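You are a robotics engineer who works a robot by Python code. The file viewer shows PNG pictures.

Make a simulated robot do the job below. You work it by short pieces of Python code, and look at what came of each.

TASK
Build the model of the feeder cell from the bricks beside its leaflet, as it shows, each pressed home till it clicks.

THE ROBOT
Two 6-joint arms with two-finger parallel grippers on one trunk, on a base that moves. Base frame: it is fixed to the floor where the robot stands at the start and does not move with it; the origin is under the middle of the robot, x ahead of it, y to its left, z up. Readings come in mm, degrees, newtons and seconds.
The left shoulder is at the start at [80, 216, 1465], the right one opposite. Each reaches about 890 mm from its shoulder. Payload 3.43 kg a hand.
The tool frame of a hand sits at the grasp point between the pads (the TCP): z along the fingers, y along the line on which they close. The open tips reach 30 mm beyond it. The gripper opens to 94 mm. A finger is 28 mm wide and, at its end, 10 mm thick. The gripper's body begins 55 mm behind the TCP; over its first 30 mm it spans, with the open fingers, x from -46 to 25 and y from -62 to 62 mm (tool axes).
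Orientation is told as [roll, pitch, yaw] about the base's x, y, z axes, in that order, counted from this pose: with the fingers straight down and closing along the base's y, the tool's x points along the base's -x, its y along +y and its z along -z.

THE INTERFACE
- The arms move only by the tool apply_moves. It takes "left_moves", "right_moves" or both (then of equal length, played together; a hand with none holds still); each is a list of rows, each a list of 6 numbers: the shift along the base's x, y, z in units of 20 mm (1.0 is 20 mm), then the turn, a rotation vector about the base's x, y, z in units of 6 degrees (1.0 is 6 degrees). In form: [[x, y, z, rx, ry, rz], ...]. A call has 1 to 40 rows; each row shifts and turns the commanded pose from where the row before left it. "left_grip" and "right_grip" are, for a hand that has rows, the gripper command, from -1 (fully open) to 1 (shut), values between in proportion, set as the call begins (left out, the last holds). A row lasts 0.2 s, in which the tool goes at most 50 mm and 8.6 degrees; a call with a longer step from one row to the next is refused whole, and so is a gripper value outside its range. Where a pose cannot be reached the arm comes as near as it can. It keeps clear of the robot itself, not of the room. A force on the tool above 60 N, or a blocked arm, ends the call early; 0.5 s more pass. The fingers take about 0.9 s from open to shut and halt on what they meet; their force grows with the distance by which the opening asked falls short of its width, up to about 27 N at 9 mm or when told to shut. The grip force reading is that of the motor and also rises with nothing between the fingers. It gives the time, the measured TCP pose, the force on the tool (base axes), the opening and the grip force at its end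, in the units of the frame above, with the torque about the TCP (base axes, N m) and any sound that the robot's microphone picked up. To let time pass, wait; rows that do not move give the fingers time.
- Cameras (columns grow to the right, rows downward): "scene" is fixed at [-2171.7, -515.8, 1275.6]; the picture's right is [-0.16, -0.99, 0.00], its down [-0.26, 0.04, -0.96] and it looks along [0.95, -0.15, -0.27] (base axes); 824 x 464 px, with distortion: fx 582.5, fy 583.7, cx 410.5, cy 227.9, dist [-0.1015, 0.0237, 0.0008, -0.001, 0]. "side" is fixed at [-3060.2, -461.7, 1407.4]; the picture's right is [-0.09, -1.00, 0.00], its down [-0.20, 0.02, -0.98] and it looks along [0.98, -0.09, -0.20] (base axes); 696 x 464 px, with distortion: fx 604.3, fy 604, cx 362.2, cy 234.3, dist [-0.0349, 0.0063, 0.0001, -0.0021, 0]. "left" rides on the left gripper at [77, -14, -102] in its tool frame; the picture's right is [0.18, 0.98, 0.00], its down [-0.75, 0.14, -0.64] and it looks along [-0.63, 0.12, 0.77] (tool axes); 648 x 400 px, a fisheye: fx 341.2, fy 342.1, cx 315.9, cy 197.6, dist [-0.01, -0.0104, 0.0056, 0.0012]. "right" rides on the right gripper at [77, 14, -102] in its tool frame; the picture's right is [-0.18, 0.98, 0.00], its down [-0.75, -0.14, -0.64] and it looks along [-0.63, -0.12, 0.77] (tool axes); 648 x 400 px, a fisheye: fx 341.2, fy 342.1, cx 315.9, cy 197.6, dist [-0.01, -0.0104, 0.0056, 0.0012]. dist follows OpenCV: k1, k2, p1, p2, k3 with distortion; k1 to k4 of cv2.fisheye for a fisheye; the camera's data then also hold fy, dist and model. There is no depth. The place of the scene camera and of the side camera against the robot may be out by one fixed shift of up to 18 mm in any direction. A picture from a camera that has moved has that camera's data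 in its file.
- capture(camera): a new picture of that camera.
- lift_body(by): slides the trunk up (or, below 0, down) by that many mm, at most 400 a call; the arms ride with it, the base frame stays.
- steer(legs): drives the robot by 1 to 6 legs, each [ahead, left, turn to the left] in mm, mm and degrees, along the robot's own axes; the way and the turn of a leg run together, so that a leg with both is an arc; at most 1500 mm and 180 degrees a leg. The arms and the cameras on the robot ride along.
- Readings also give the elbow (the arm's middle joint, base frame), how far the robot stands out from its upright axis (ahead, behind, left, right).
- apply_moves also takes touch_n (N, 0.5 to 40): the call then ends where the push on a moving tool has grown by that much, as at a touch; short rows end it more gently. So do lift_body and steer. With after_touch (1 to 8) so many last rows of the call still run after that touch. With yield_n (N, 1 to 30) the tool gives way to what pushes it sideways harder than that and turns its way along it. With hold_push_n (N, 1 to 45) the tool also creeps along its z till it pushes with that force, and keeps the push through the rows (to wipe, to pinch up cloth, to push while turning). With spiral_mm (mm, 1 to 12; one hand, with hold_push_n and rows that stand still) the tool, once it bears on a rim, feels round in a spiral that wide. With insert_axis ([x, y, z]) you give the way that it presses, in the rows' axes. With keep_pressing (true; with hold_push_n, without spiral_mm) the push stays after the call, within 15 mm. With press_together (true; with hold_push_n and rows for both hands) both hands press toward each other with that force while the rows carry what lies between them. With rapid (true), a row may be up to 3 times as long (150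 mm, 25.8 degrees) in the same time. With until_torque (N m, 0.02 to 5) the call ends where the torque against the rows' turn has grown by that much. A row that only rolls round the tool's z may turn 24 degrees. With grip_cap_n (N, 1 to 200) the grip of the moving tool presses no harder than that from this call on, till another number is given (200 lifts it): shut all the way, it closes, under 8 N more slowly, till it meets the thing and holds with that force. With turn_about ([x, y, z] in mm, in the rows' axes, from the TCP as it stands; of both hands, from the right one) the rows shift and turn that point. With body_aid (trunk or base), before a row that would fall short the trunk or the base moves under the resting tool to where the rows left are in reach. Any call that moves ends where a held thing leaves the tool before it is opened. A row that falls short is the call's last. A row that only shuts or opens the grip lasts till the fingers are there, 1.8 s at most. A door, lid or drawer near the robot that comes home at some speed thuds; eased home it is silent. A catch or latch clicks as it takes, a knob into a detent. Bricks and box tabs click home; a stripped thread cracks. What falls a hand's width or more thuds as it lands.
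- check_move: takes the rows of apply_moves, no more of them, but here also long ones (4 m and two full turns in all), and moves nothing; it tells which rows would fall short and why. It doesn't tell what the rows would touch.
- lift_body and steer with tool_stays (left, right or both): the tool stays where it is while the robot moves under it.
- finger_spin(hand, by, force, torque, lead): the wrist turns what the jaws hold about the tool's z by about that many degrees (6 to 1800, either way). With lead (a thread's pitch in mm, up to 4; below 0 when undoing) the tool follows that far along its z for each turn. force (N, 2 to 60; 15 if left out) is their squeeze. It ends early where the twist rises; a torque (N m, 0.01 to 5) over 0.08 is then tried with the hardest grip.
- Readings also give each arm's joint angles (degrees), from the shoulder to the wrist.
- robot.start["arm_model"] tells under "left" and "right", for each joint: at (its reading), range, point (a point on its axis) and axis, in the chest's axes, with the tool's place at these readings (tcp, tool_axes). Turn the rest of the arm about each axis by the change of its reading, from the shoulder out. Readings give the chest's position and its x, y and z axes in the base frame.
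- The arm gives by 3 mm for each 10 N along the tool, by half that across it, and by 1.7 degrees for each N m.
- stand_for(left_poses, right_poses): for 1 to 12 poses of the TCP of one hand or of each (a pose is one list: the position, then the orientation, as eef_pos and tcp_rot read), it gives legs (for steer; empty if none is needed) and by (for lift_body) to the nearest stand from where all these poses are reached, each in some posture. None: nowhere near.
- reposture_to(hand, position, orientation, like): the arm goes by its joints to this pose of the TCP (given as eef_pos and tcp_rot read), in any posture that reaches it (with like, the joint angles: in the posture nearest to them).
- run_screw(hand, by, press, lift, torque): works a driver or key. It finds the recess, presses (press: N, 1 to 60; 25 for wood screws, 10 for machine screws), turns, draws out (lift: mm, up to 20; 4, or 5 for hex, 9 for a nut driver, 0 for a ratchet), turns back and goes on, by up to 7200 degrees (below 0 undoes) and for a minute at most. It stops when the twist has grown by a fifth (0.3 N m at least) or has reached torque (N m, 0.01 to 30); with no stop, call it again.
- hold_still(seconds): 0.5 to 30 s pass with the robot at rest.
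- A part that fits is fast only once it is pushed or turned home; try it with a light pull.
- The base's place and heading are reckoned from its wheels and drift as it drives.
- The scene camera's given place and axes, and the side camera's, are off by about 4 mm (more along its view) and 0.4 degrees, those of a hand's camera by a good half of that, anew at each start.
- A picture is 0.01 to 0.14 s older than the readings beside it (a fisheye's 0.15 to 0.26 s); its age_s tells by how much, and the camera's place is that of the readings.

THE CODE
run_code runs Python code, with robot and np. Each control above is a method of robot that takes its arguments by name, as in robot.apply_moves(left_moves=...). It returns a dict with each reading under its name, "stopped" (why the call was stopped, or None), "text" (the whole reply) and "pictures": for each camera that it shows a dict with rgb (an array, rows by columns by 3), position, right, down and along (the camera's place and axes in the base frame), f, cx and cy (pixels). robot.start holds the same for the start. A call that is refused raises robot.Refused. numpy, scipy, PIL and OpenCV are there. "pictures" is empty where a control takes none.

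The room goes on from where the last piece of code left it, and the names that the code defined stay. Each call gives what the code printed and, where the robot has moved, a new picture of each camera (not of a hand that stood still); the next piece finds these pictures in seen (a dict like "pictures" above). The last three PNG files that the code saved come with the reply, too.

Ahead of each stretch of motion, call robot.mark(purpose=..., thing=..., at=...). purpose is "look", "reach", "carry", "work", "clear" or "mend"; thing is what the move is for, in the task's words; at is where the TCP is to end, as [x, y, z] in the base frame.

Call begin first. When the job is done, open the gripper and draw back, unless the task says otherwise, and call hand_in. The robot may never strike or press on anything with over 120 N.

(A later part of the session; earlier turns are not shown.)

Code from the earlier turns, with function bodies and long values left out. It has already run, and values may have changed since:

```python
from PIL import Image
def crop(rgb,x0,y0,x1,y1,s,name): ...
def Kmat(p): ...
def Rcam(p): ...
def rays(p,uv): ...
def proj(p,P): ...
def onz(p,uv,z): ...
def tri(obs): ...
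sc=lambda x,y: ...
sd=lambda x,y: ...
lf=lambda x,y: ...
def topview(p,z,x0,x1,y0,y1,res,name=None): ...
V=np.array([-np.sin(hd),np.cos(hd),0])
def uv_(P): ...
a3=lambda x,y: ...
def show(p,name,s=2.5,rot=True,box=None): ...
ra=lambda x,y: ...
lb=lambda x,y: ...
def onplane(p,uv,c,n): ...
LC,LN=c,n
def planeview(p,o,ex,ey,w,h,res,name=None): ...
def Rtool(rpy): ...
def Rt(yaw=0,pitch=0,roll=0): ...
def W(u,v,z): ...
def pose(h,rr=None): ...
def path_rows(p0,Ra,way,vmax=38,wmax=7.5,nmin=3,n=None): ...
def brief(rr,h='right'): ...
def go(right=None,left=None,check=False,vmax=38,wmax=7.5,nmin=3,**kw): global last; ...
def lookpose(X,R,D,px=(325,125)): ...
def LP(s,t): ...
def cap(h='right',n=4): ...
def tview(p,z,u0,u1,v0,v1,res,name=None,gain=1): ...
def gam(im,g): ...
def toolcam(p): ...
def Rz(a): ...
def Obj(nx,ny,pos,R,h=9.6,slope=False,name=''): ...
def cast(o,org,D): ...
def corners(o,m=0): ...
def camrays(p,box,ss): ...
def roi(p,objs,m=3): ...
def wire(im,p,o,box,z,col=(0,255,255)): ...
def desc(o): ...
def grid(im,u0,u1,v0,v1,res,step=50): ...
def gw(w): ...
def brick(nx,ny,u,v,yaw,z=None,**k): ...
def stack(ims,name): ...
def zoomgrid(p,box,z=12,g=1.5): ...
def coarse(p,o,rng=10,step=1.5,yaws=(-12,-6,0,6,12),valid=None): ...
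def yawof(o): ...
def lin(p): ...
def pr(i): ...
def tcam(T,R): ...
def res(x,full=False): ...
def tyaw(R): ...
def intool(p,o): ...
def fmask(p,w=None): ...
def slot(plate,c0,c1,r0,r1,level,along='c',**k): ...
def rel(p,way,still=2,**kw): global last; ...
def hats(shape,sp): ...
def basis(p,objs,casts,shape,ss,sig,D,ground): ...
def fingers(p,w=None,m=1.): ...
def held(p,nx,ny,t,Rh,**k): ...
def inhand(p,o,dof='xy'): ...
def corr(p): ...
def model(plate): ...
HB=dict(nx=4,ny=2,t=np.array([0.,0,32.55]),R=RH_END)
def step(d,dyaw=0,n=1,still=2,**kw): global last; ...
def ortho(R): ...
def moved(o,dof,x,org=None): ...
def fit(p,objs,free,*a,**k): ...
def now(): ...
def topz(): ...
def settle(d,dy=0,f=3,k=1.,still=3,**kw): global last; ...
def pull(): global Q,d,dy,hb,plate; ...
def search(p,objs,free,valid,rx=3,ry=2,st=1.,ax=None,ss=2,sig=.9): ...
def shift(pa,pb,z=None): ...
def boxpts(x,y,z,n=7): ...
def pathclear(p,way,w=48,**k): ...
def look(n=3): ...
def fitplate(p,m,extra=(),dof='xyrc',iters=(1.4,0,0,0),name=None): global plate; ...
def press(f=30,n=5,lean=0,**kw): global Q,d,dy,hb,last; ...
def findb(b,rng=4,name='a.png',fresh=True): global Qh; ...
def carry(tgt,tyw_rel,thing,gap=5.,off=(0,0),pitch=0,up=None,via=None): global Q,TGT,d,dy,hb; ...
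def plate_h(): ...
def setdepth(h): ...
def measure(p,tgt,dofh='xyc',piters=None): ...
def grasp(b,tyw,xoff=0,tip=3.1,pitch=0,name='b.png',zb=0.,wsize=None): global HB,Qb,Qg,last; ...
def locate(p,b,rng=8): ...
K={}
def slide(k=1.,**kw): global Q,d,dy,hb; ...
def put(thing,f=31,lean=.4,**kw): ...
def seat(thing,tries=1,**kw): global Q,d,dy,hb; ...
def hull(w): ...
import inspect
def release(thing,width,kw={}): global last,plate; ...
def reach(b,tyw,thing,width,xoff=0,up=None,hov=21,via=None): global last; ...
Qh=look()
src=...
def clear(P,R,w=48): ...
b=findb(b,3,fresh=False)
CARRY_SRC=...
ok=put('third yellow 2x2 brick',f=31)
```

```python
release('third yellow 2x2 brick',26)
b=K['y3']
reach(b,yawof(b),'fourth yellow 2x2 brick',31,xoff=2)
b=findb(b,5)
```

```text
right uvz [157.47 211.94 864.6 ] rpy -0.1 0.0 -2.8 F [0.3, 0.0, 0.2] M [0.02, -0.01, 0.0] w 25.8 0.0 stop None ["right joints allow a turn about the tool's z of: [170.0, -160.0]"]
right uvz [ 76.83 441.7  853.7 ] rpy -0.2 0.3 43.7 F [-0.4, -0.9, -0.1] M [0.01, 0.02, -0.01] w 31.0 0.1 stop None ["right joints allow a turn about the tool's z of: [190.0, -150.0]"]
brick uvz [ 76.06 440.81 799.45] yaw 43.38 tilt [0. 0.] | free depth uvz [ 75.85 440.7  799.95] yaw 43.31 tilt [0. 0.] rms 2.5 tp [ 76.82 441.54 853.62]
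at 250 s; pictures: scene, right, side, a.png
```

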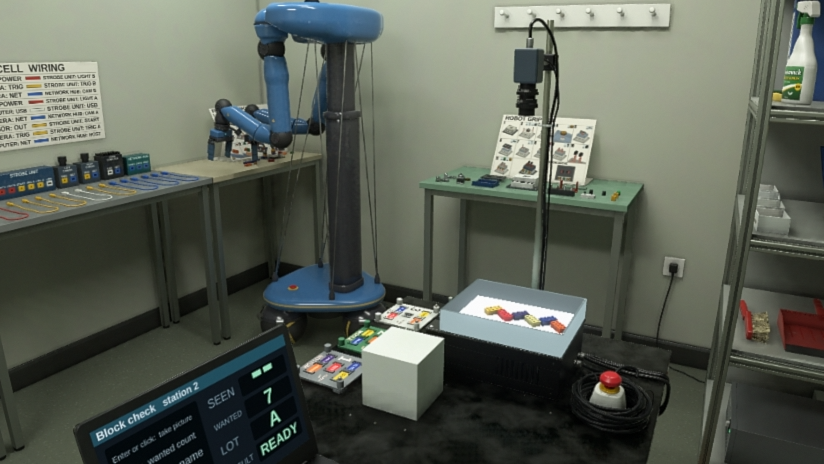

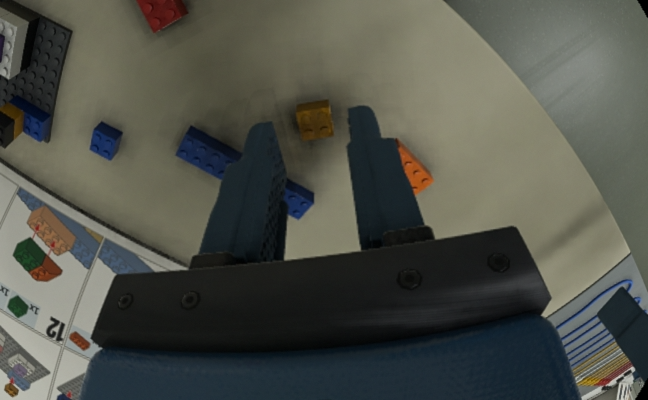

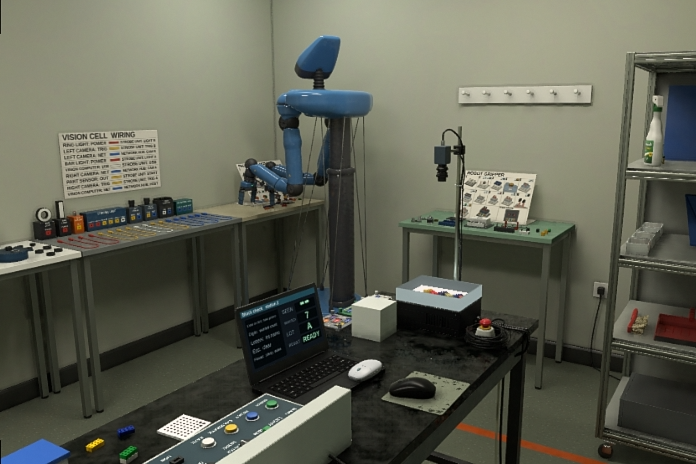

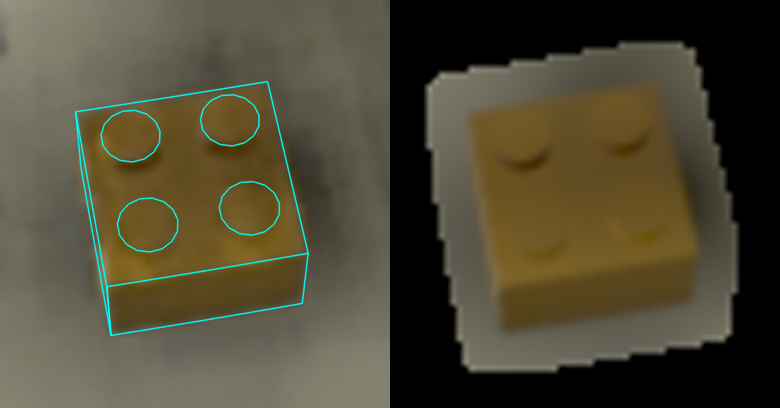

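```python
grasp(b,yawof(b),xoff=2,tip=3.3,zb=-1)
setdepth(HB['t'][2]-.4)
assert 31.<HB['t'][2]<35.5 and abs(HB['t'][0]-2)<2.5
carry((2,4,1,3,3),0,'fourth yellow 2x2 brick',gap=4.5)
```

```text
right uvz [ 77.92 442.42 833.3 ] rpy 0.3 -0.4 43.7 F [-0.3, 0.1, 0.5] M [0.0, 0.01, -0.01] w 31.0 0.1 stop None ["right joints allow a turn about the tool's z of: [190.0, -150.0]"]
before closing [ 1.92 -0.46 34.66] dyaw -0.97 rms 2.5
right uvz [ 78.06 442.4  833.  ] rpy 0.3 -0.4 43.2 F [-0.2, 0.0, -0.9] M [-0.02, 0.03, 0.02] w 14.9 27.4 stop None ["right joints allow a turn about the tool's z of: [190.0, -150.0]"]
heights [33.7  33.47] by size 34.27 dz -0.40 expected [ 2.54  0.   33.52] in hand [ 2.11 -0.01 33.53] dyaw 0.01 sd [0.07 0.05 0.39] rms 2.3
right uvz [159.59 275.26 869.8 ] rpy 0.2 0.4 -2.0 F [-0.1, 0.2, -0.1] M [0.0, 0.0, 0.01] w 14.9 27.1 stop None ["right joints allow a turn about the tool's z of: [160.0, -170.0]"]
plate uvz [131.75 244.27 800.24] yaw -2.35 tilt [0. 0.] last [ 0.04 -0.02  0.05 -0.01] rms 2.4 tries 1
held [ 2.36 -0.08 33.13] was [ 2.33 -0.05 33.13] dyaw -0.13 rms 2.4
to go u 0.44 v -0.01 z -4.08 yaw -0.36
at 255 s; pictures: scene, right, side, b.png, a.png
```

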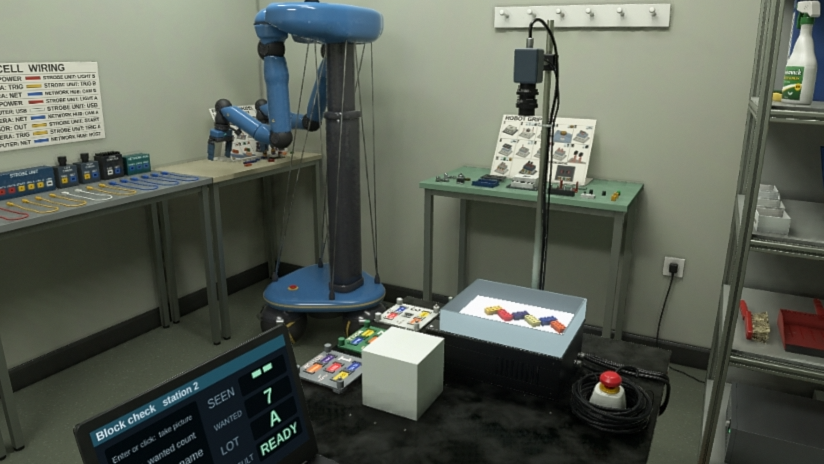

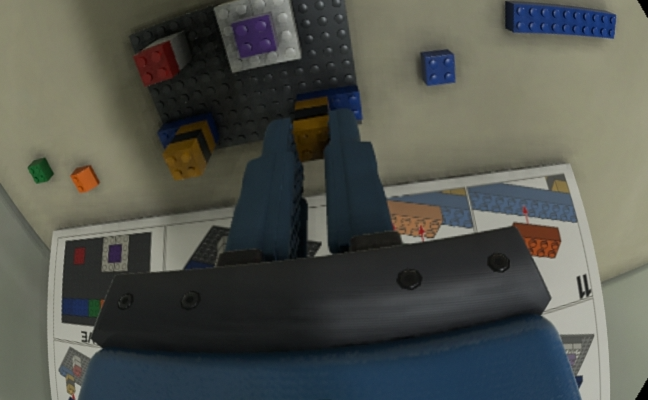

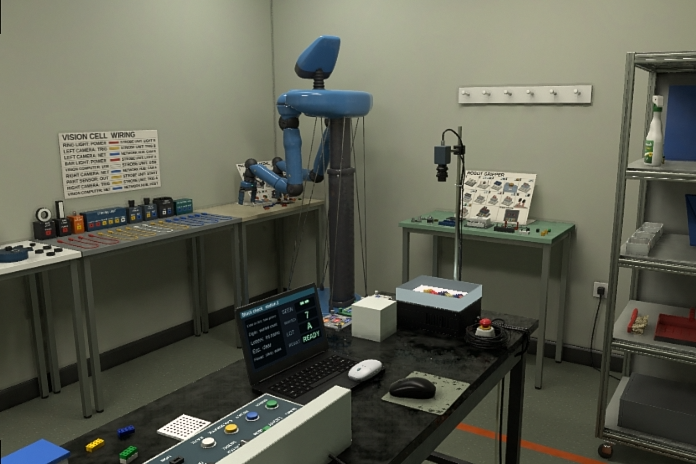

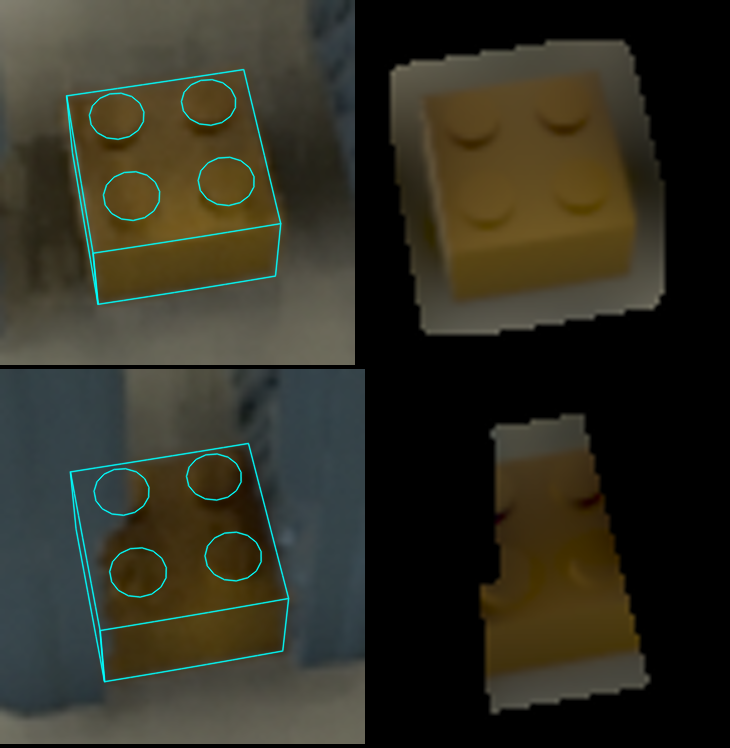

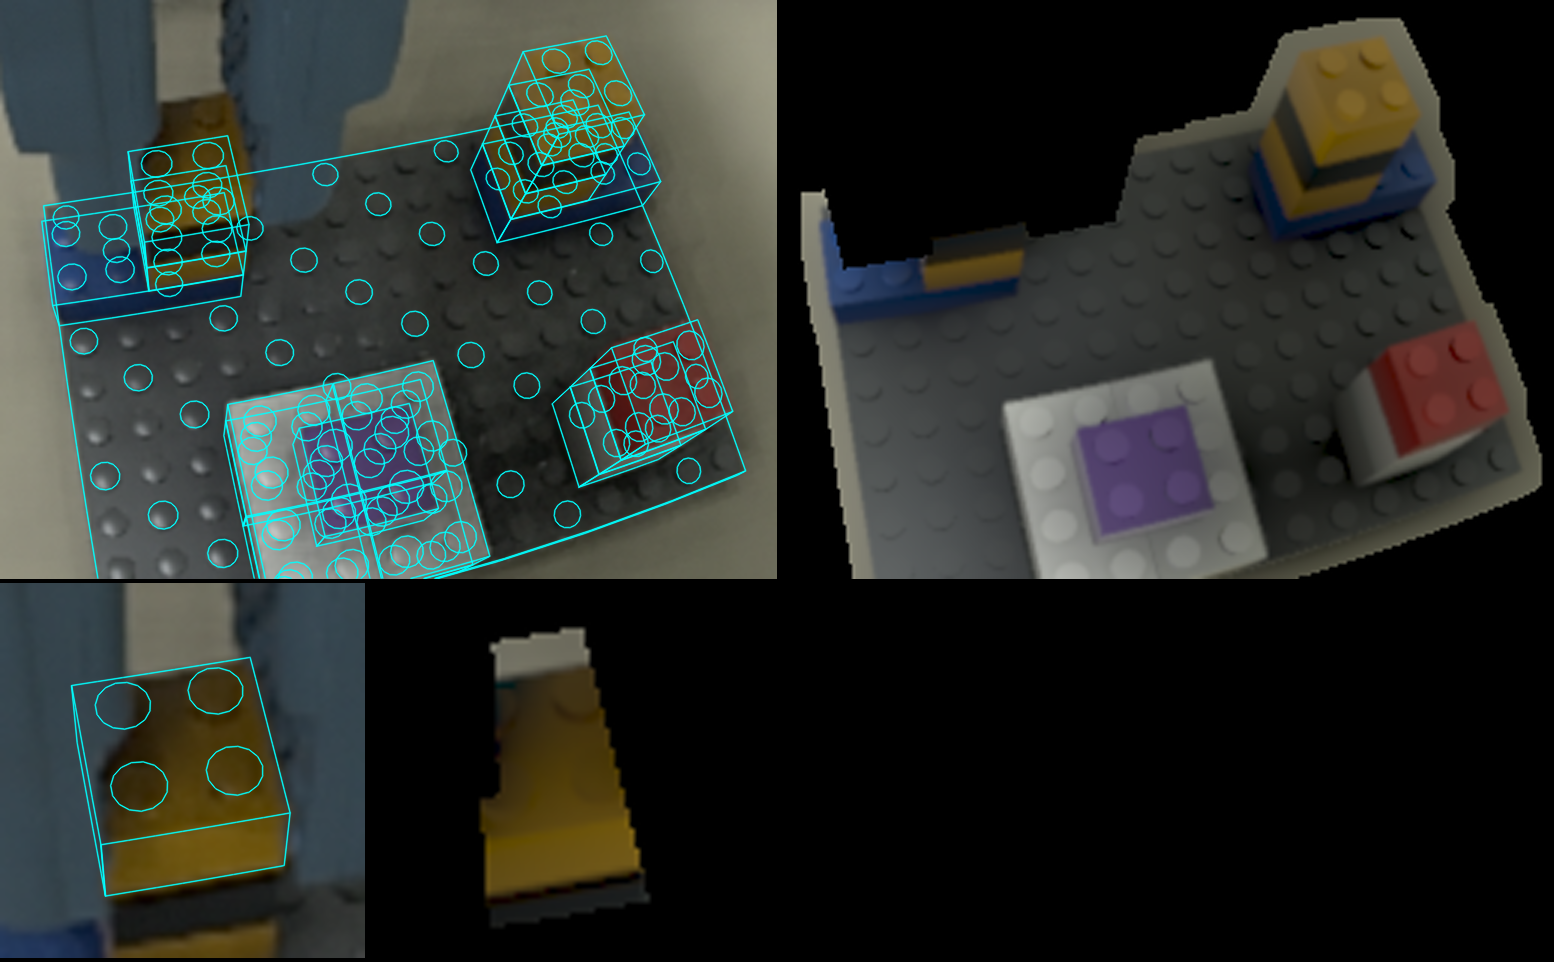

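```python
ok=put('fourth yellow 2x2 brick',f=31); print(ok)
```

```text
right uvz [159.84 276.08 865.7 ] rpy 0.2 0.2 -1.9 F [-0.1, -0.7, 6.7] M [0.0, -0.02, -0.01] w 14.9 27.2 stop None ["right joints allow a turn about the tool's z of: [160.0, -170.0]"]
plate uvz [131.25 245.29 799.37] yaw -2.31 tilt [0. 0.] last [-0.01  0.01 -0.01 -0.01] rms 2.3 tries 1
held [ 2.4  -0.03 33.13] was [ 2.33 -0.05 33.13] dyaw -0.19 rms 2.2
to go u -0.33 v 0.08 z -1.15 yaw -0.39
right uvz [160.28 275.67 864.4 ] rpy 0.1 -0.1 -2.0 F [-1.7, -3.0, 29.4] M [-0.09, 0.07, -0.02] w 14.9 26.9 stop None ["right joints allow a turn about the tool's z of: [160.0, -170.0]", 'heard: click']
right uvz [160.78 275.68 864.6 ] rpy 0.0 0.4 -1.9 F [-0.7, -0.7, 0.1] M [0.01, -0.01, 0.01] w 14.9 26.8 stop None ["right joints allow a turn about the tool's z of: [160.0, -170.0]"]
plate uvz [132.28 245.02 800.62] yaw -2.30 tilt [0. 0.] last [ 0.04  0.01  0.01 -0.01] rms 2.4 tries 1
held [ 2.45 -0.04 33.13] was [ 2.33 -0.05 33.13] dyaw -0.21 rms 2.3
to go u -0.47 v 0.14 z 0.31 yaw -0.39
CLICK
True
at 259 s; pictures: scene, right, side, a.png
```

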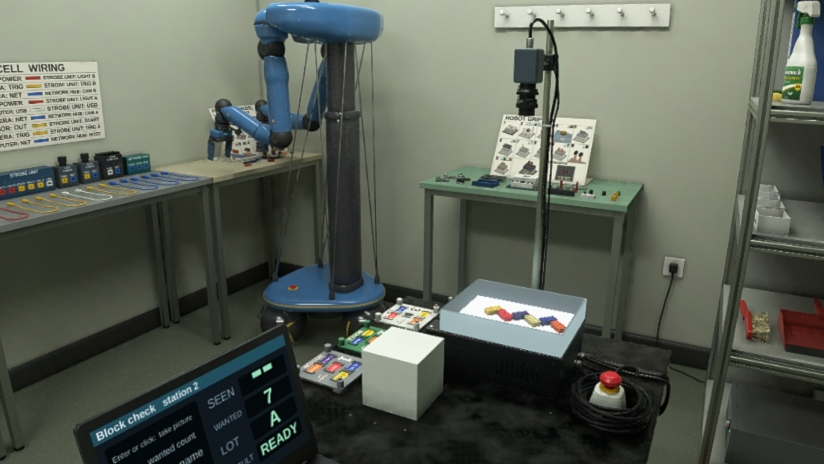

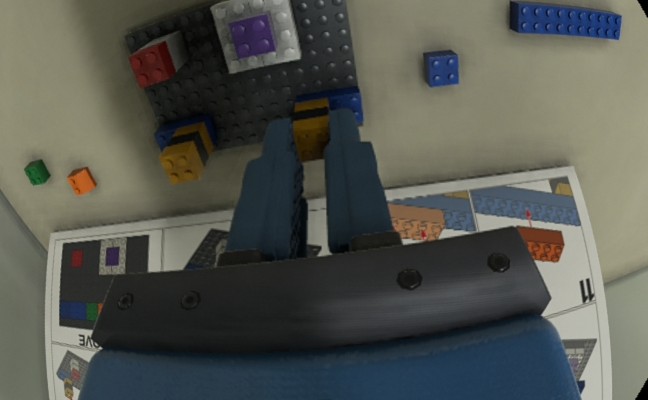

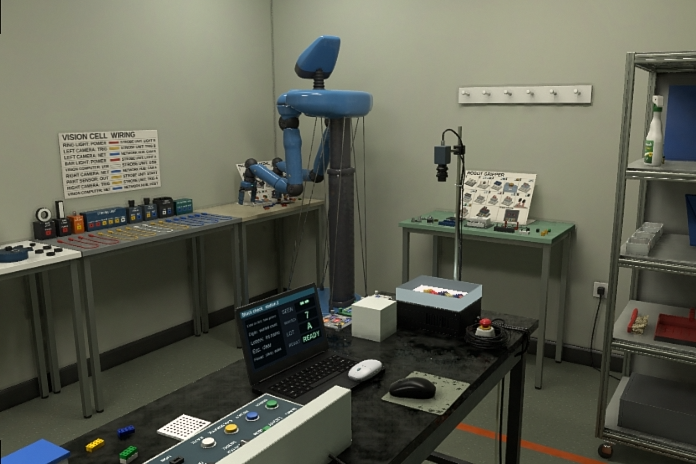

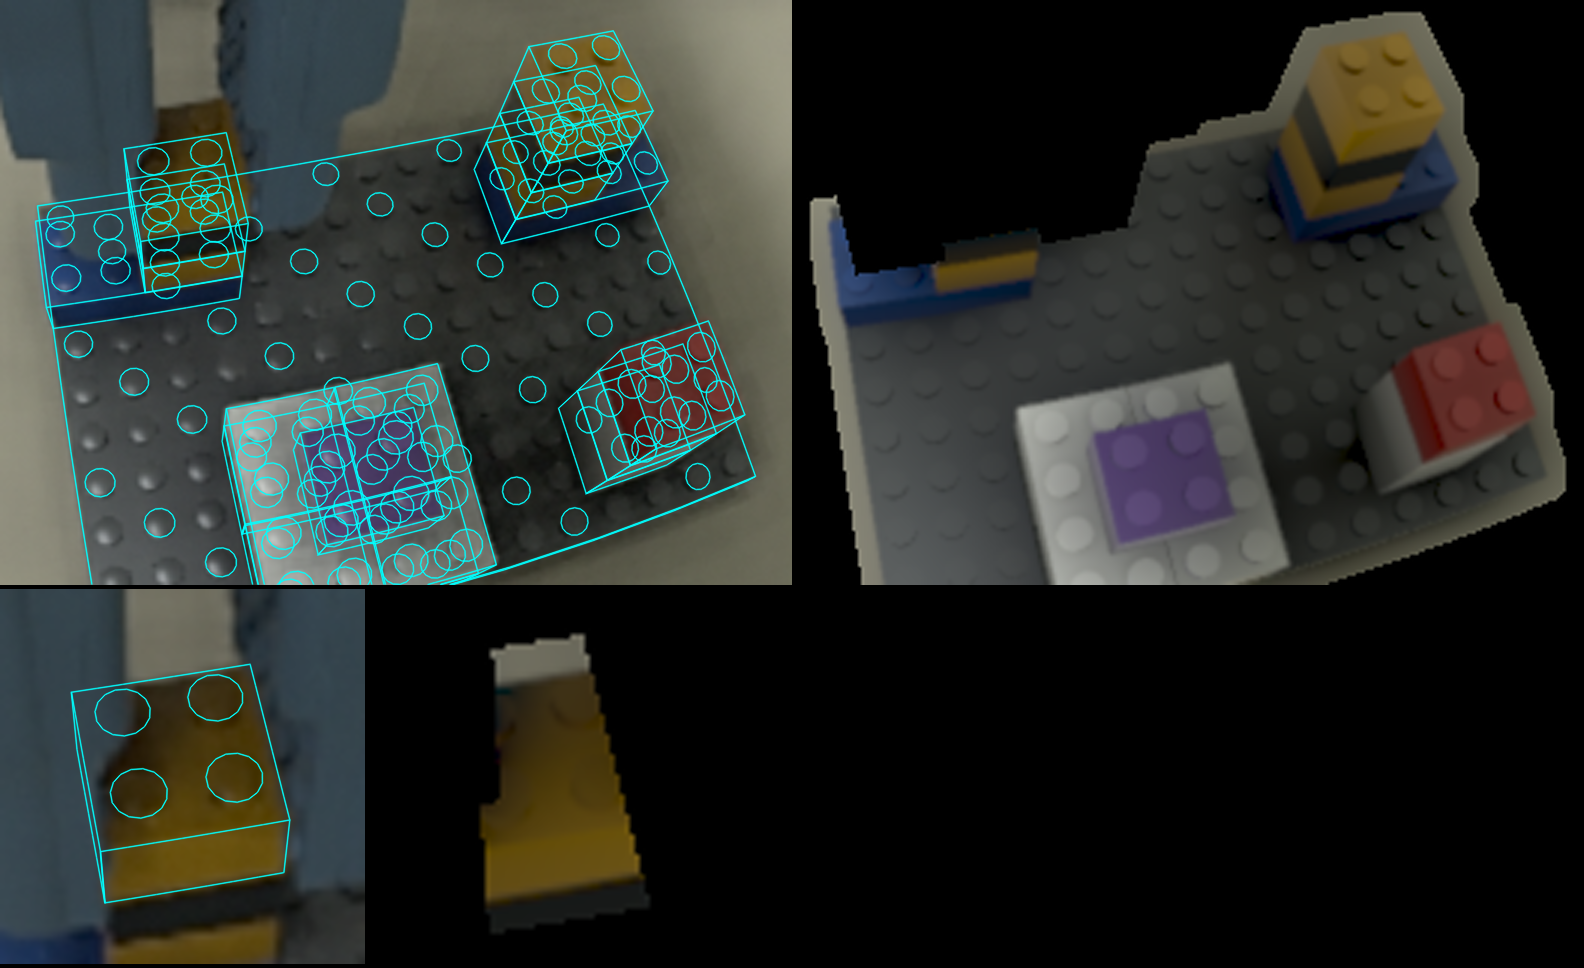

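```python
release('fourth yellow 2x2 brick',30)
b=K['beam']; print(b['nx'],b['ny'])
reach(b,yawof(b),'blue 2x10 beam',92,xoff=0)
b=findb(b,4)
```

```text
right uvz [159.56 275.62 866.6 ] rpy 0.1 0.4 -1.9 F [0.4, 0.6, 0.0] M [-0.02, 0.0, -0.02] w 29.6 0.0 stop None ["right joints allow a turn about the tool's z of: [160.0, -170.0]"]
10 2
right uvz [123.21 428.13 851.3 ] rpy -0.2 -0.2 -2.5 F [0.3, -0.4, -0.6] M [0.01, -0.04, 0.0] w 91.6 0.0 stop None ["right joints allow a turn about the tool's z of: [140.0, -190.0]"]
brick uvz [123.46 427.84 799.45] yaw -2.36 tilt [0. 0.] | free depth uvz [123.8  427.82 798.74] yaw -2.37 tilt [0. 0.] rms 4.1 tp [123.52 428.14 851.72]
at 262 s; pictures: scene, right, side
```

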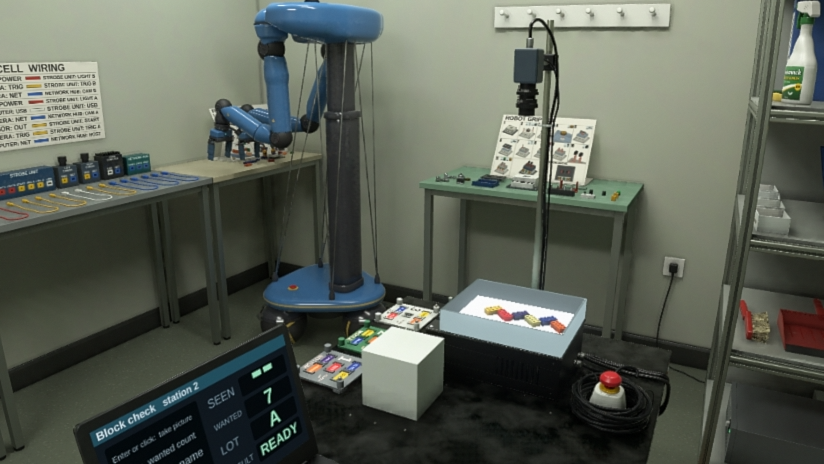

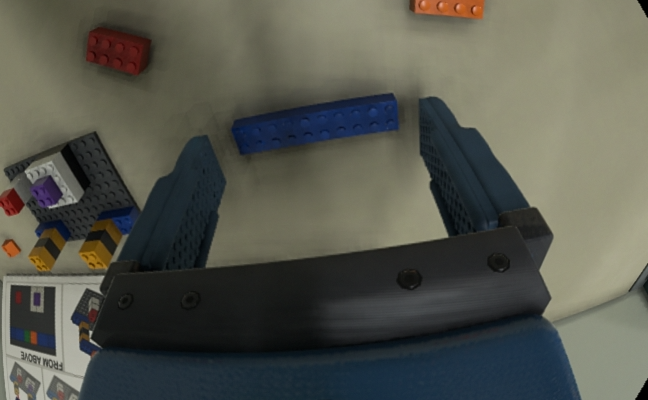

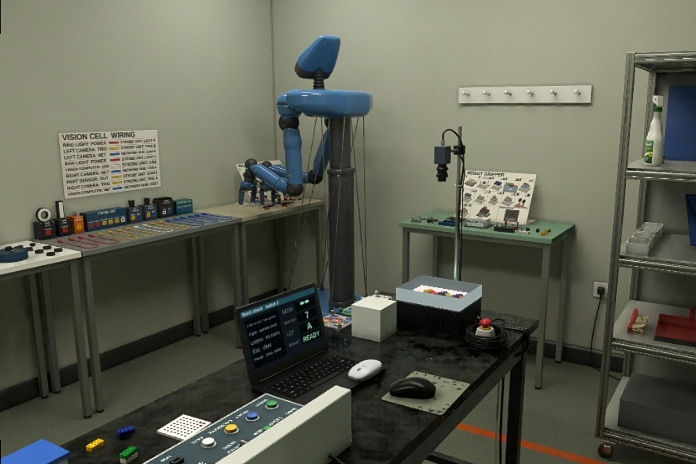

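```python
def small(n,w=1700):
    im=Image.open(n)
    if im.width>w: im=im.resize((w,int(im.height*w/im.width)),Image.LANCZOS)
    im.save(n)
grasp(b,yawof(b),xoff=0,tip=2.9,wsize=.7)
small('b.png')
```

```text
right uvz [124.1 427.8 832.3] rpy 0.1 0.5 -2.5 F [-1.1, -0.2, 0.5] M [-0.02, -0.01, -0.01] w 91.6 0.0 stop None ["right joints allow a turn about the tool's z of: [140.0, -190.0]"]
before closing [-0.22  0.1  34.22] dyaw 0.09 rms 3.7
right uvz [124.24 427.78 831.9 ] rpy 0.2 0.2 -2.5 F [-0.6, -0.7, -0.5] M [0.01, -0.05, 0.0] w 78.8 26.9 stop None ["right joints allow a turn about the tool's z of: [140.0, -190.0]"]
heights [32.5  32.37] by size 33.72 dz -0.50 expected [ 0.28  0.   33.34] in hand [-0.03 -0.09 33.34] dyaw 0.26 sd [0.03 0.03 0.05] rms 4.2
at 265 s; pictures: scene, right, side, b.png
```

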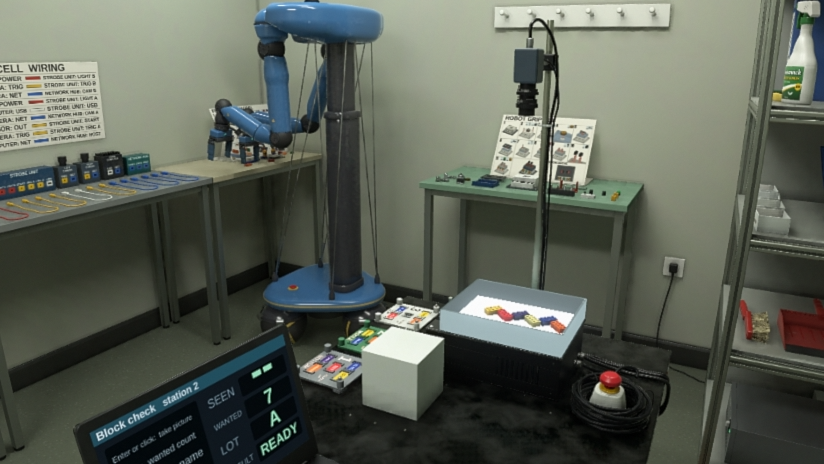

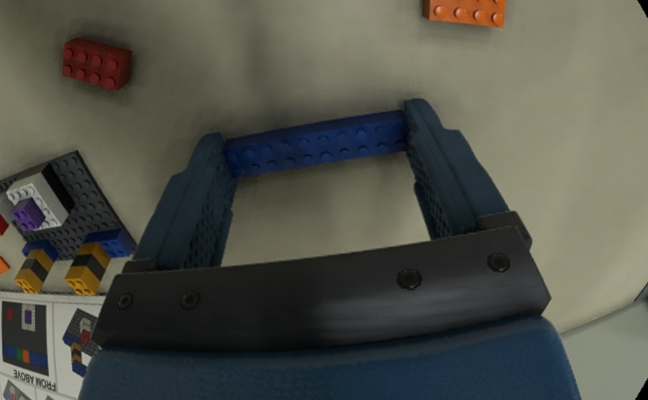

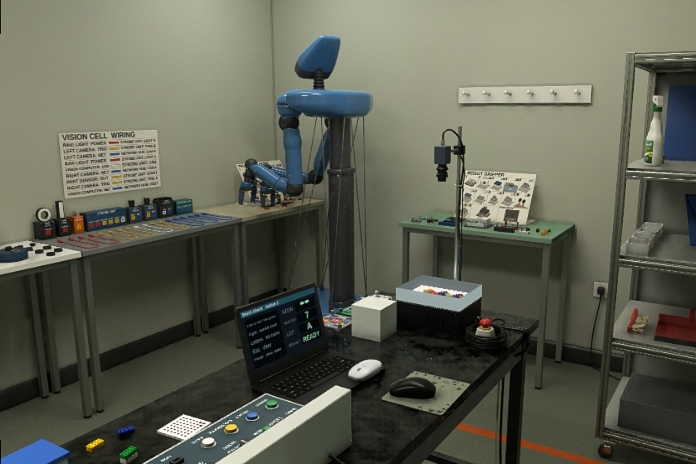

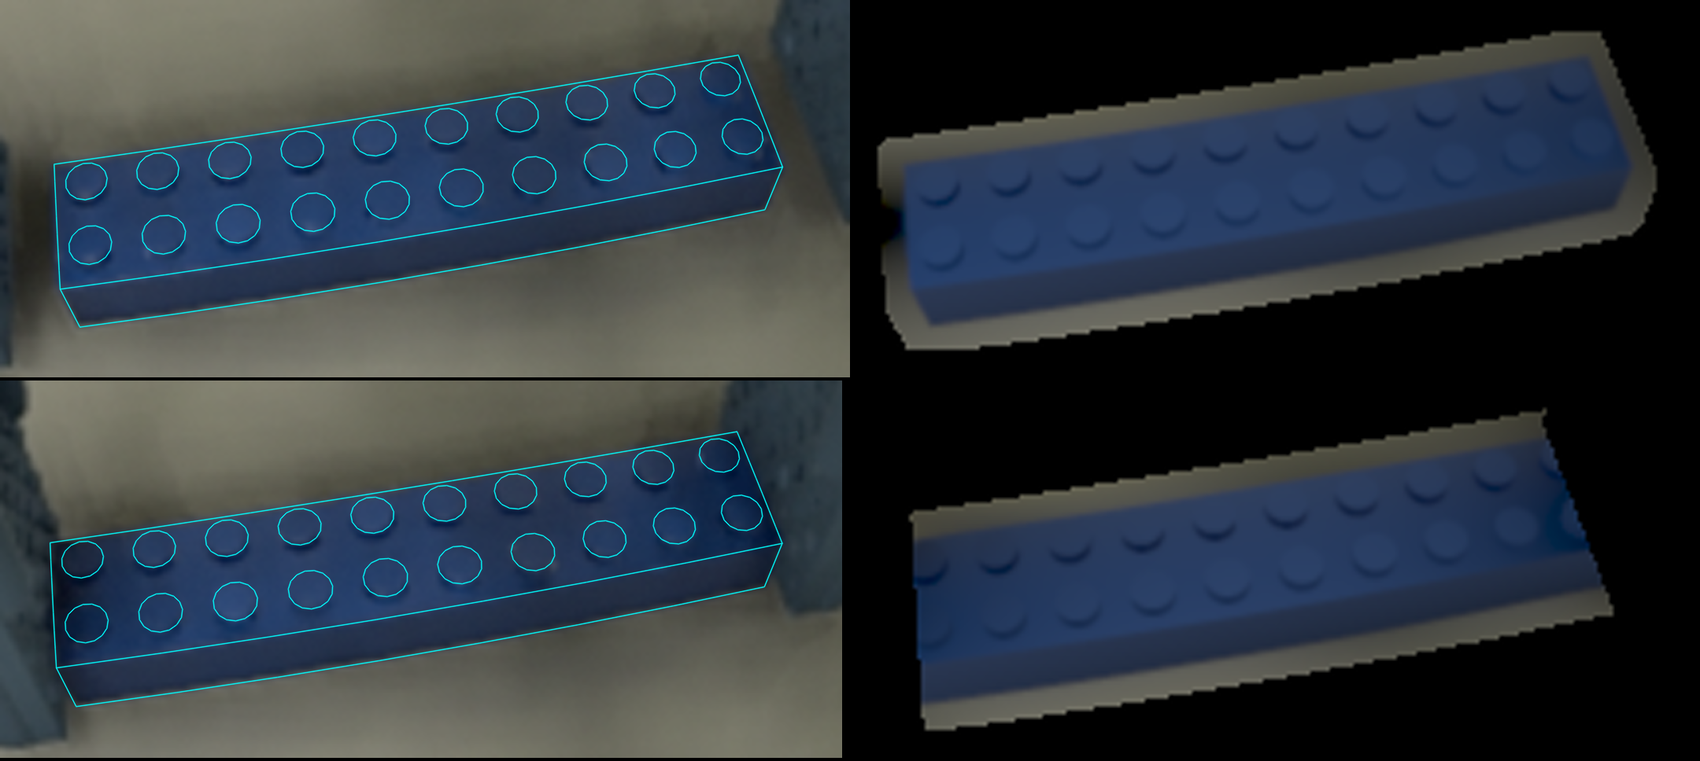

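```python
_stack=stack
def stack(ims,name):
    _stack(ims,name); small(name)
setdepth(32.8); BIAS=V*.05
carry((2,12,1,3,4),0,'blue 2x10 beam',gap=4.5)
```

```text
right uvz [156.75 243.62 878.9 ] rpy -0.1 0.2 -2.4 F [-0.7, -0.1, 0.5] M [-0.01, -0.01, 0.05] w 78.8 27.3 stop None ["right joints allow a turn about the tool's z of: [170.0, -170.0]"]
plate uvz [131.76 245.87 799.44] yaw -2.48 tilt [0. 0.] last [-0.02 -0.    0.01 -0.01] rms 3.2 tries 1
held [ 0.33  0.04 32.8 ] was [ 0.28 -0.05 32.8 ] dyaw 0.12 rms 3.4
to go u -0.20 v 1.36 z -5.15 yaw -0.10
at 267 s; pictures: scene, right, side, a.png
```

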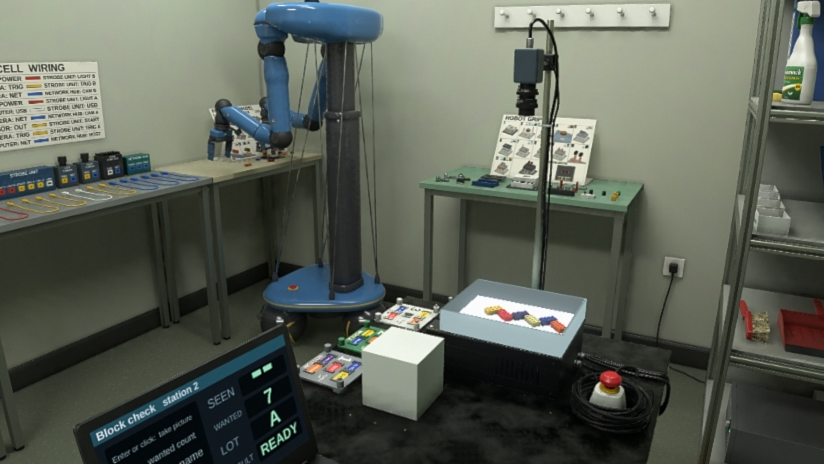

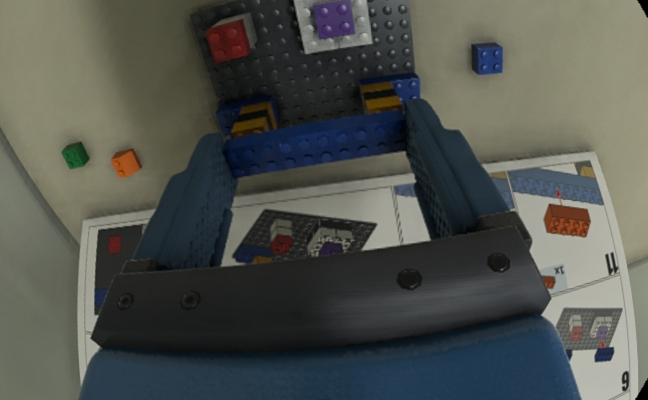

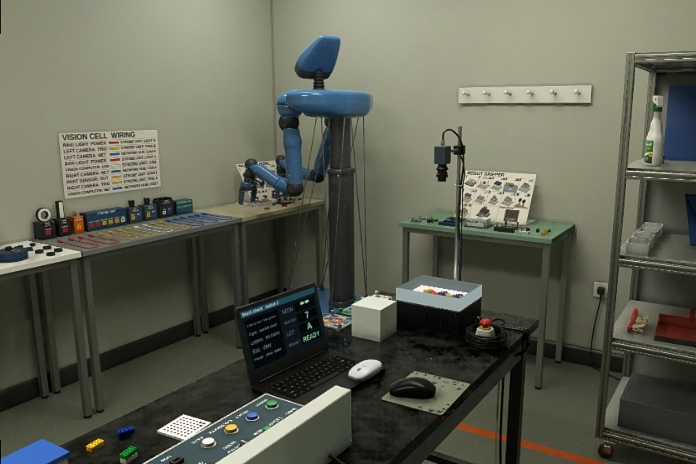

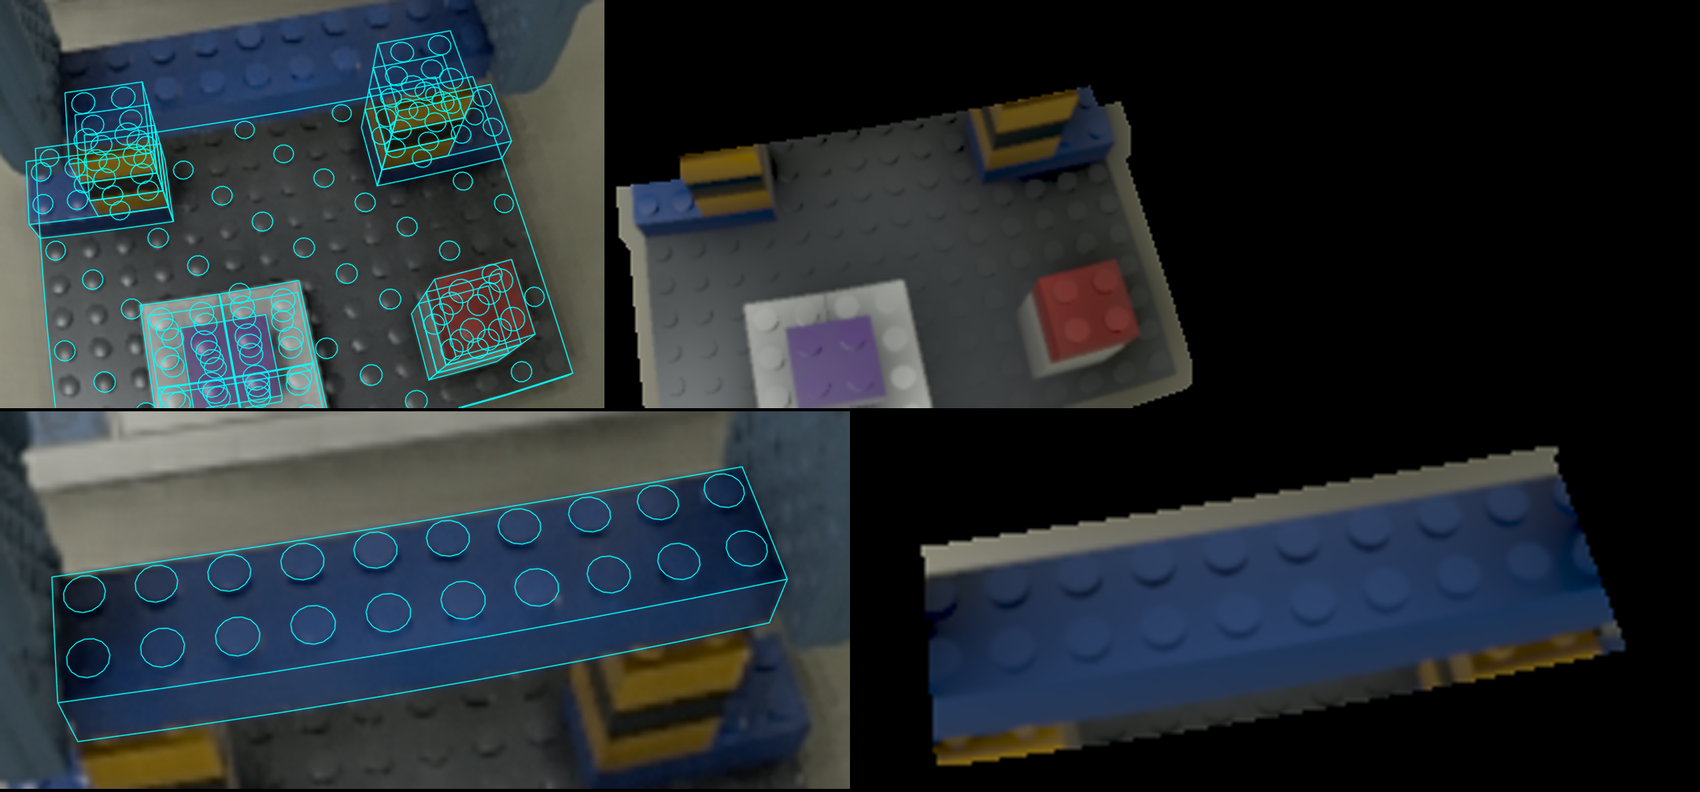

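```python
ok=seat('blue 2x10 beam'); print(ok)
```

```text
right uvz [155.9  244.22 876.2 ] rpy -0.1 0.2 -2.4 F [0.4, 1.0, 0.4] M [-0.01, 0.0, -0.01] w 78.8 26.7 stop None ["right joints allow a turn about the tool's z of: [170.0, -170.0]"]
right uvz [155.68 245.82 875.8 ] rpy 0.2 0.1 -2.5 F [-0.3, -1.0, 3.9] M [0.03, 0.07, -0.01] w 78.8 27.1 stop None ["right joints allow a turn about the tool's z of: [170.0, -170.0]"]
plate uvz [131.98 245.94 799.67] yaw -2.32 tilt [0. 0.] last [ 0.    0.   -0.01  0.  ] rms 3.4 tries 1
held [ 0.32  0.06 32.8 ] was [ 0.28 -0.05 32.8 ] dyaw 0.16 rms 3.5
to go u 0.16 v -0.49 z -1.63 yaw 0.01
False
at 269 s; pictures: scene, right, side, a.png
```

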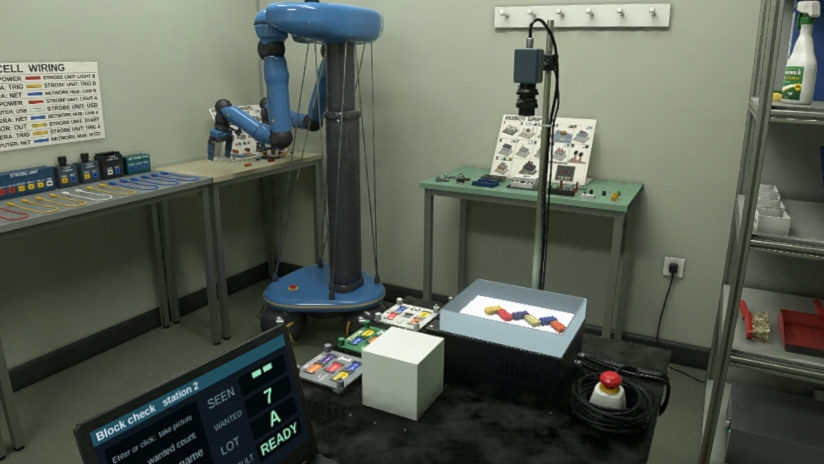

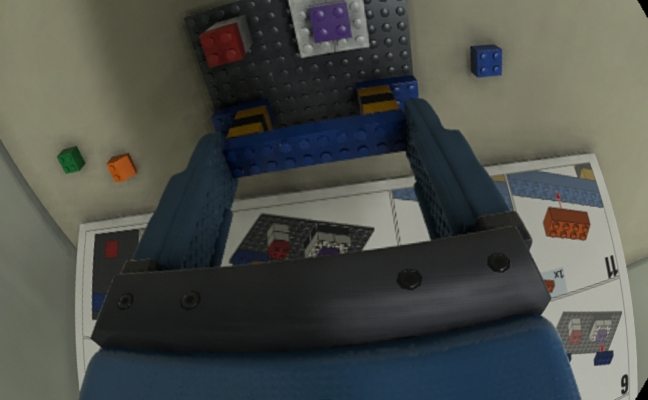

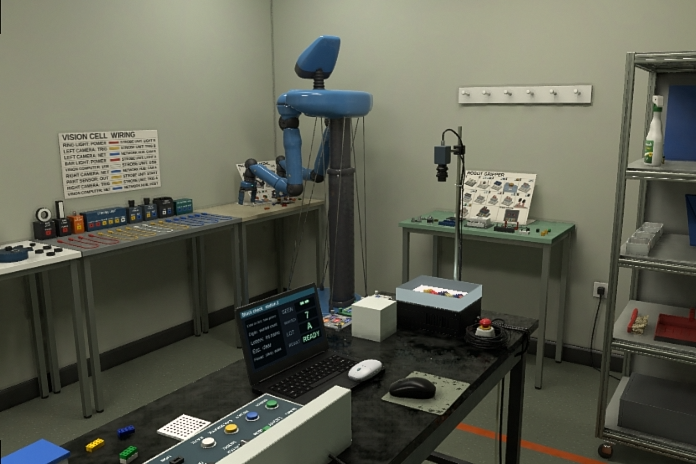

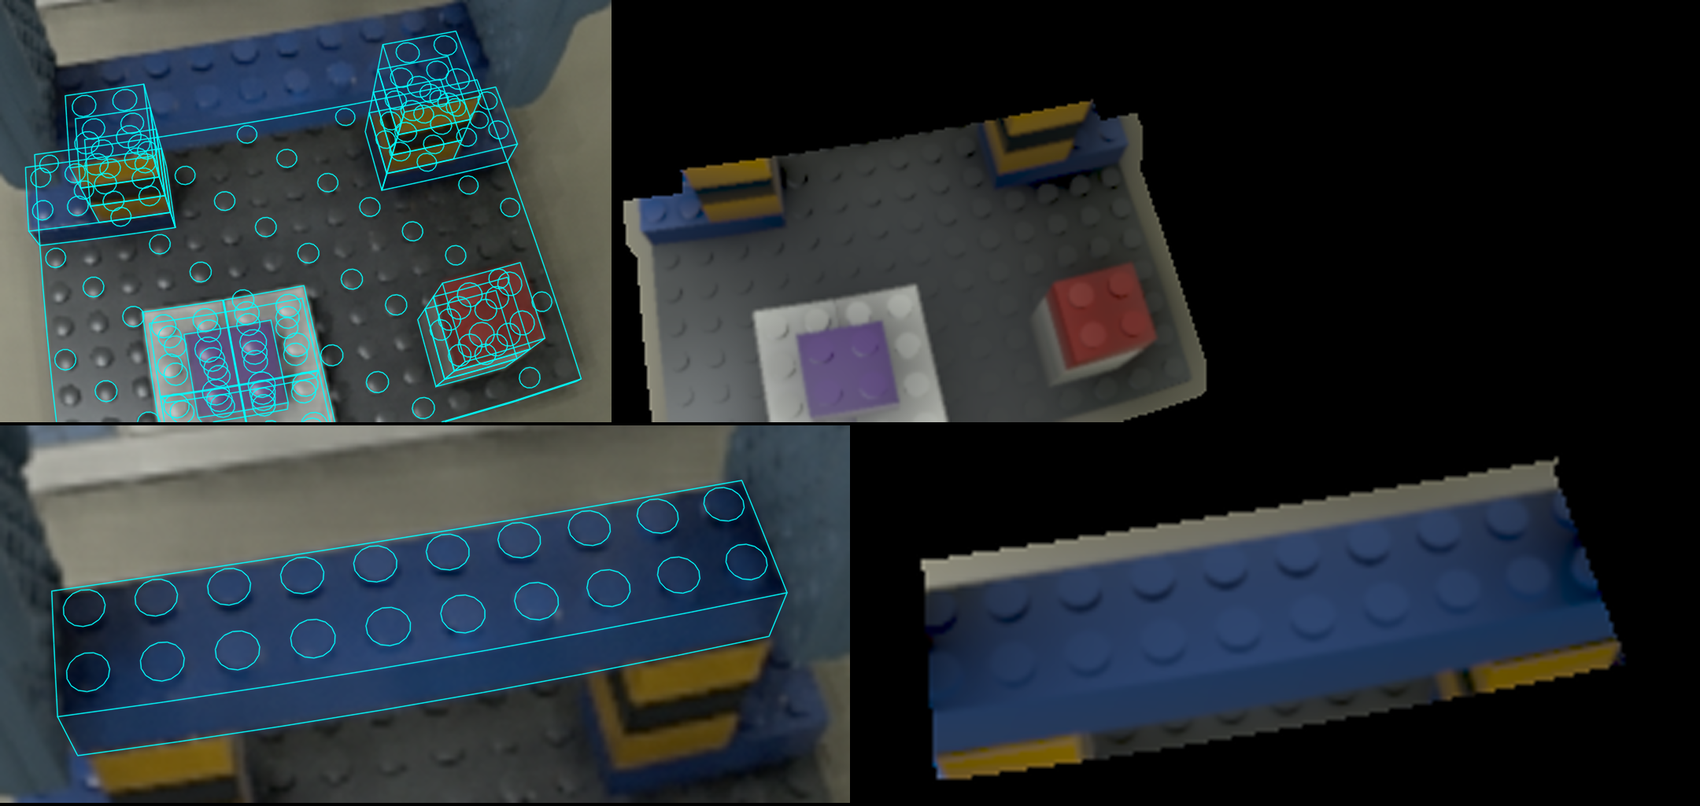

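```python
ok=slide(); print(ok)
if ok: ok=press(33,7,lean=.4)
```

```text
right uvz [156.28 244.39 875.2 ] rpy 0.1 -0.1 -2.5 F [0.2, -0.2, 5.1] M [0.13, 0.11, 0.0] w 78.8 26.8 stop None ["right joints allow a turn about the tool's z of: [170.0, -170.0]"]
plate uvz [132.34 245.22 799.53] yaw -2.39 tilt [0. 0.] last [ 0.02  0.   -0.    0.  ] rms 3.5 tries 1
held [ 0.33  0.04 32.8 ] was [ 0.28 -0.05 32.8 ] dyaw 0.16 rms 3.5
to go u 0.30 v 0.26 z -1.83 yaw -0.13
False
at 270 s; pictures: scene, side, a.png
```

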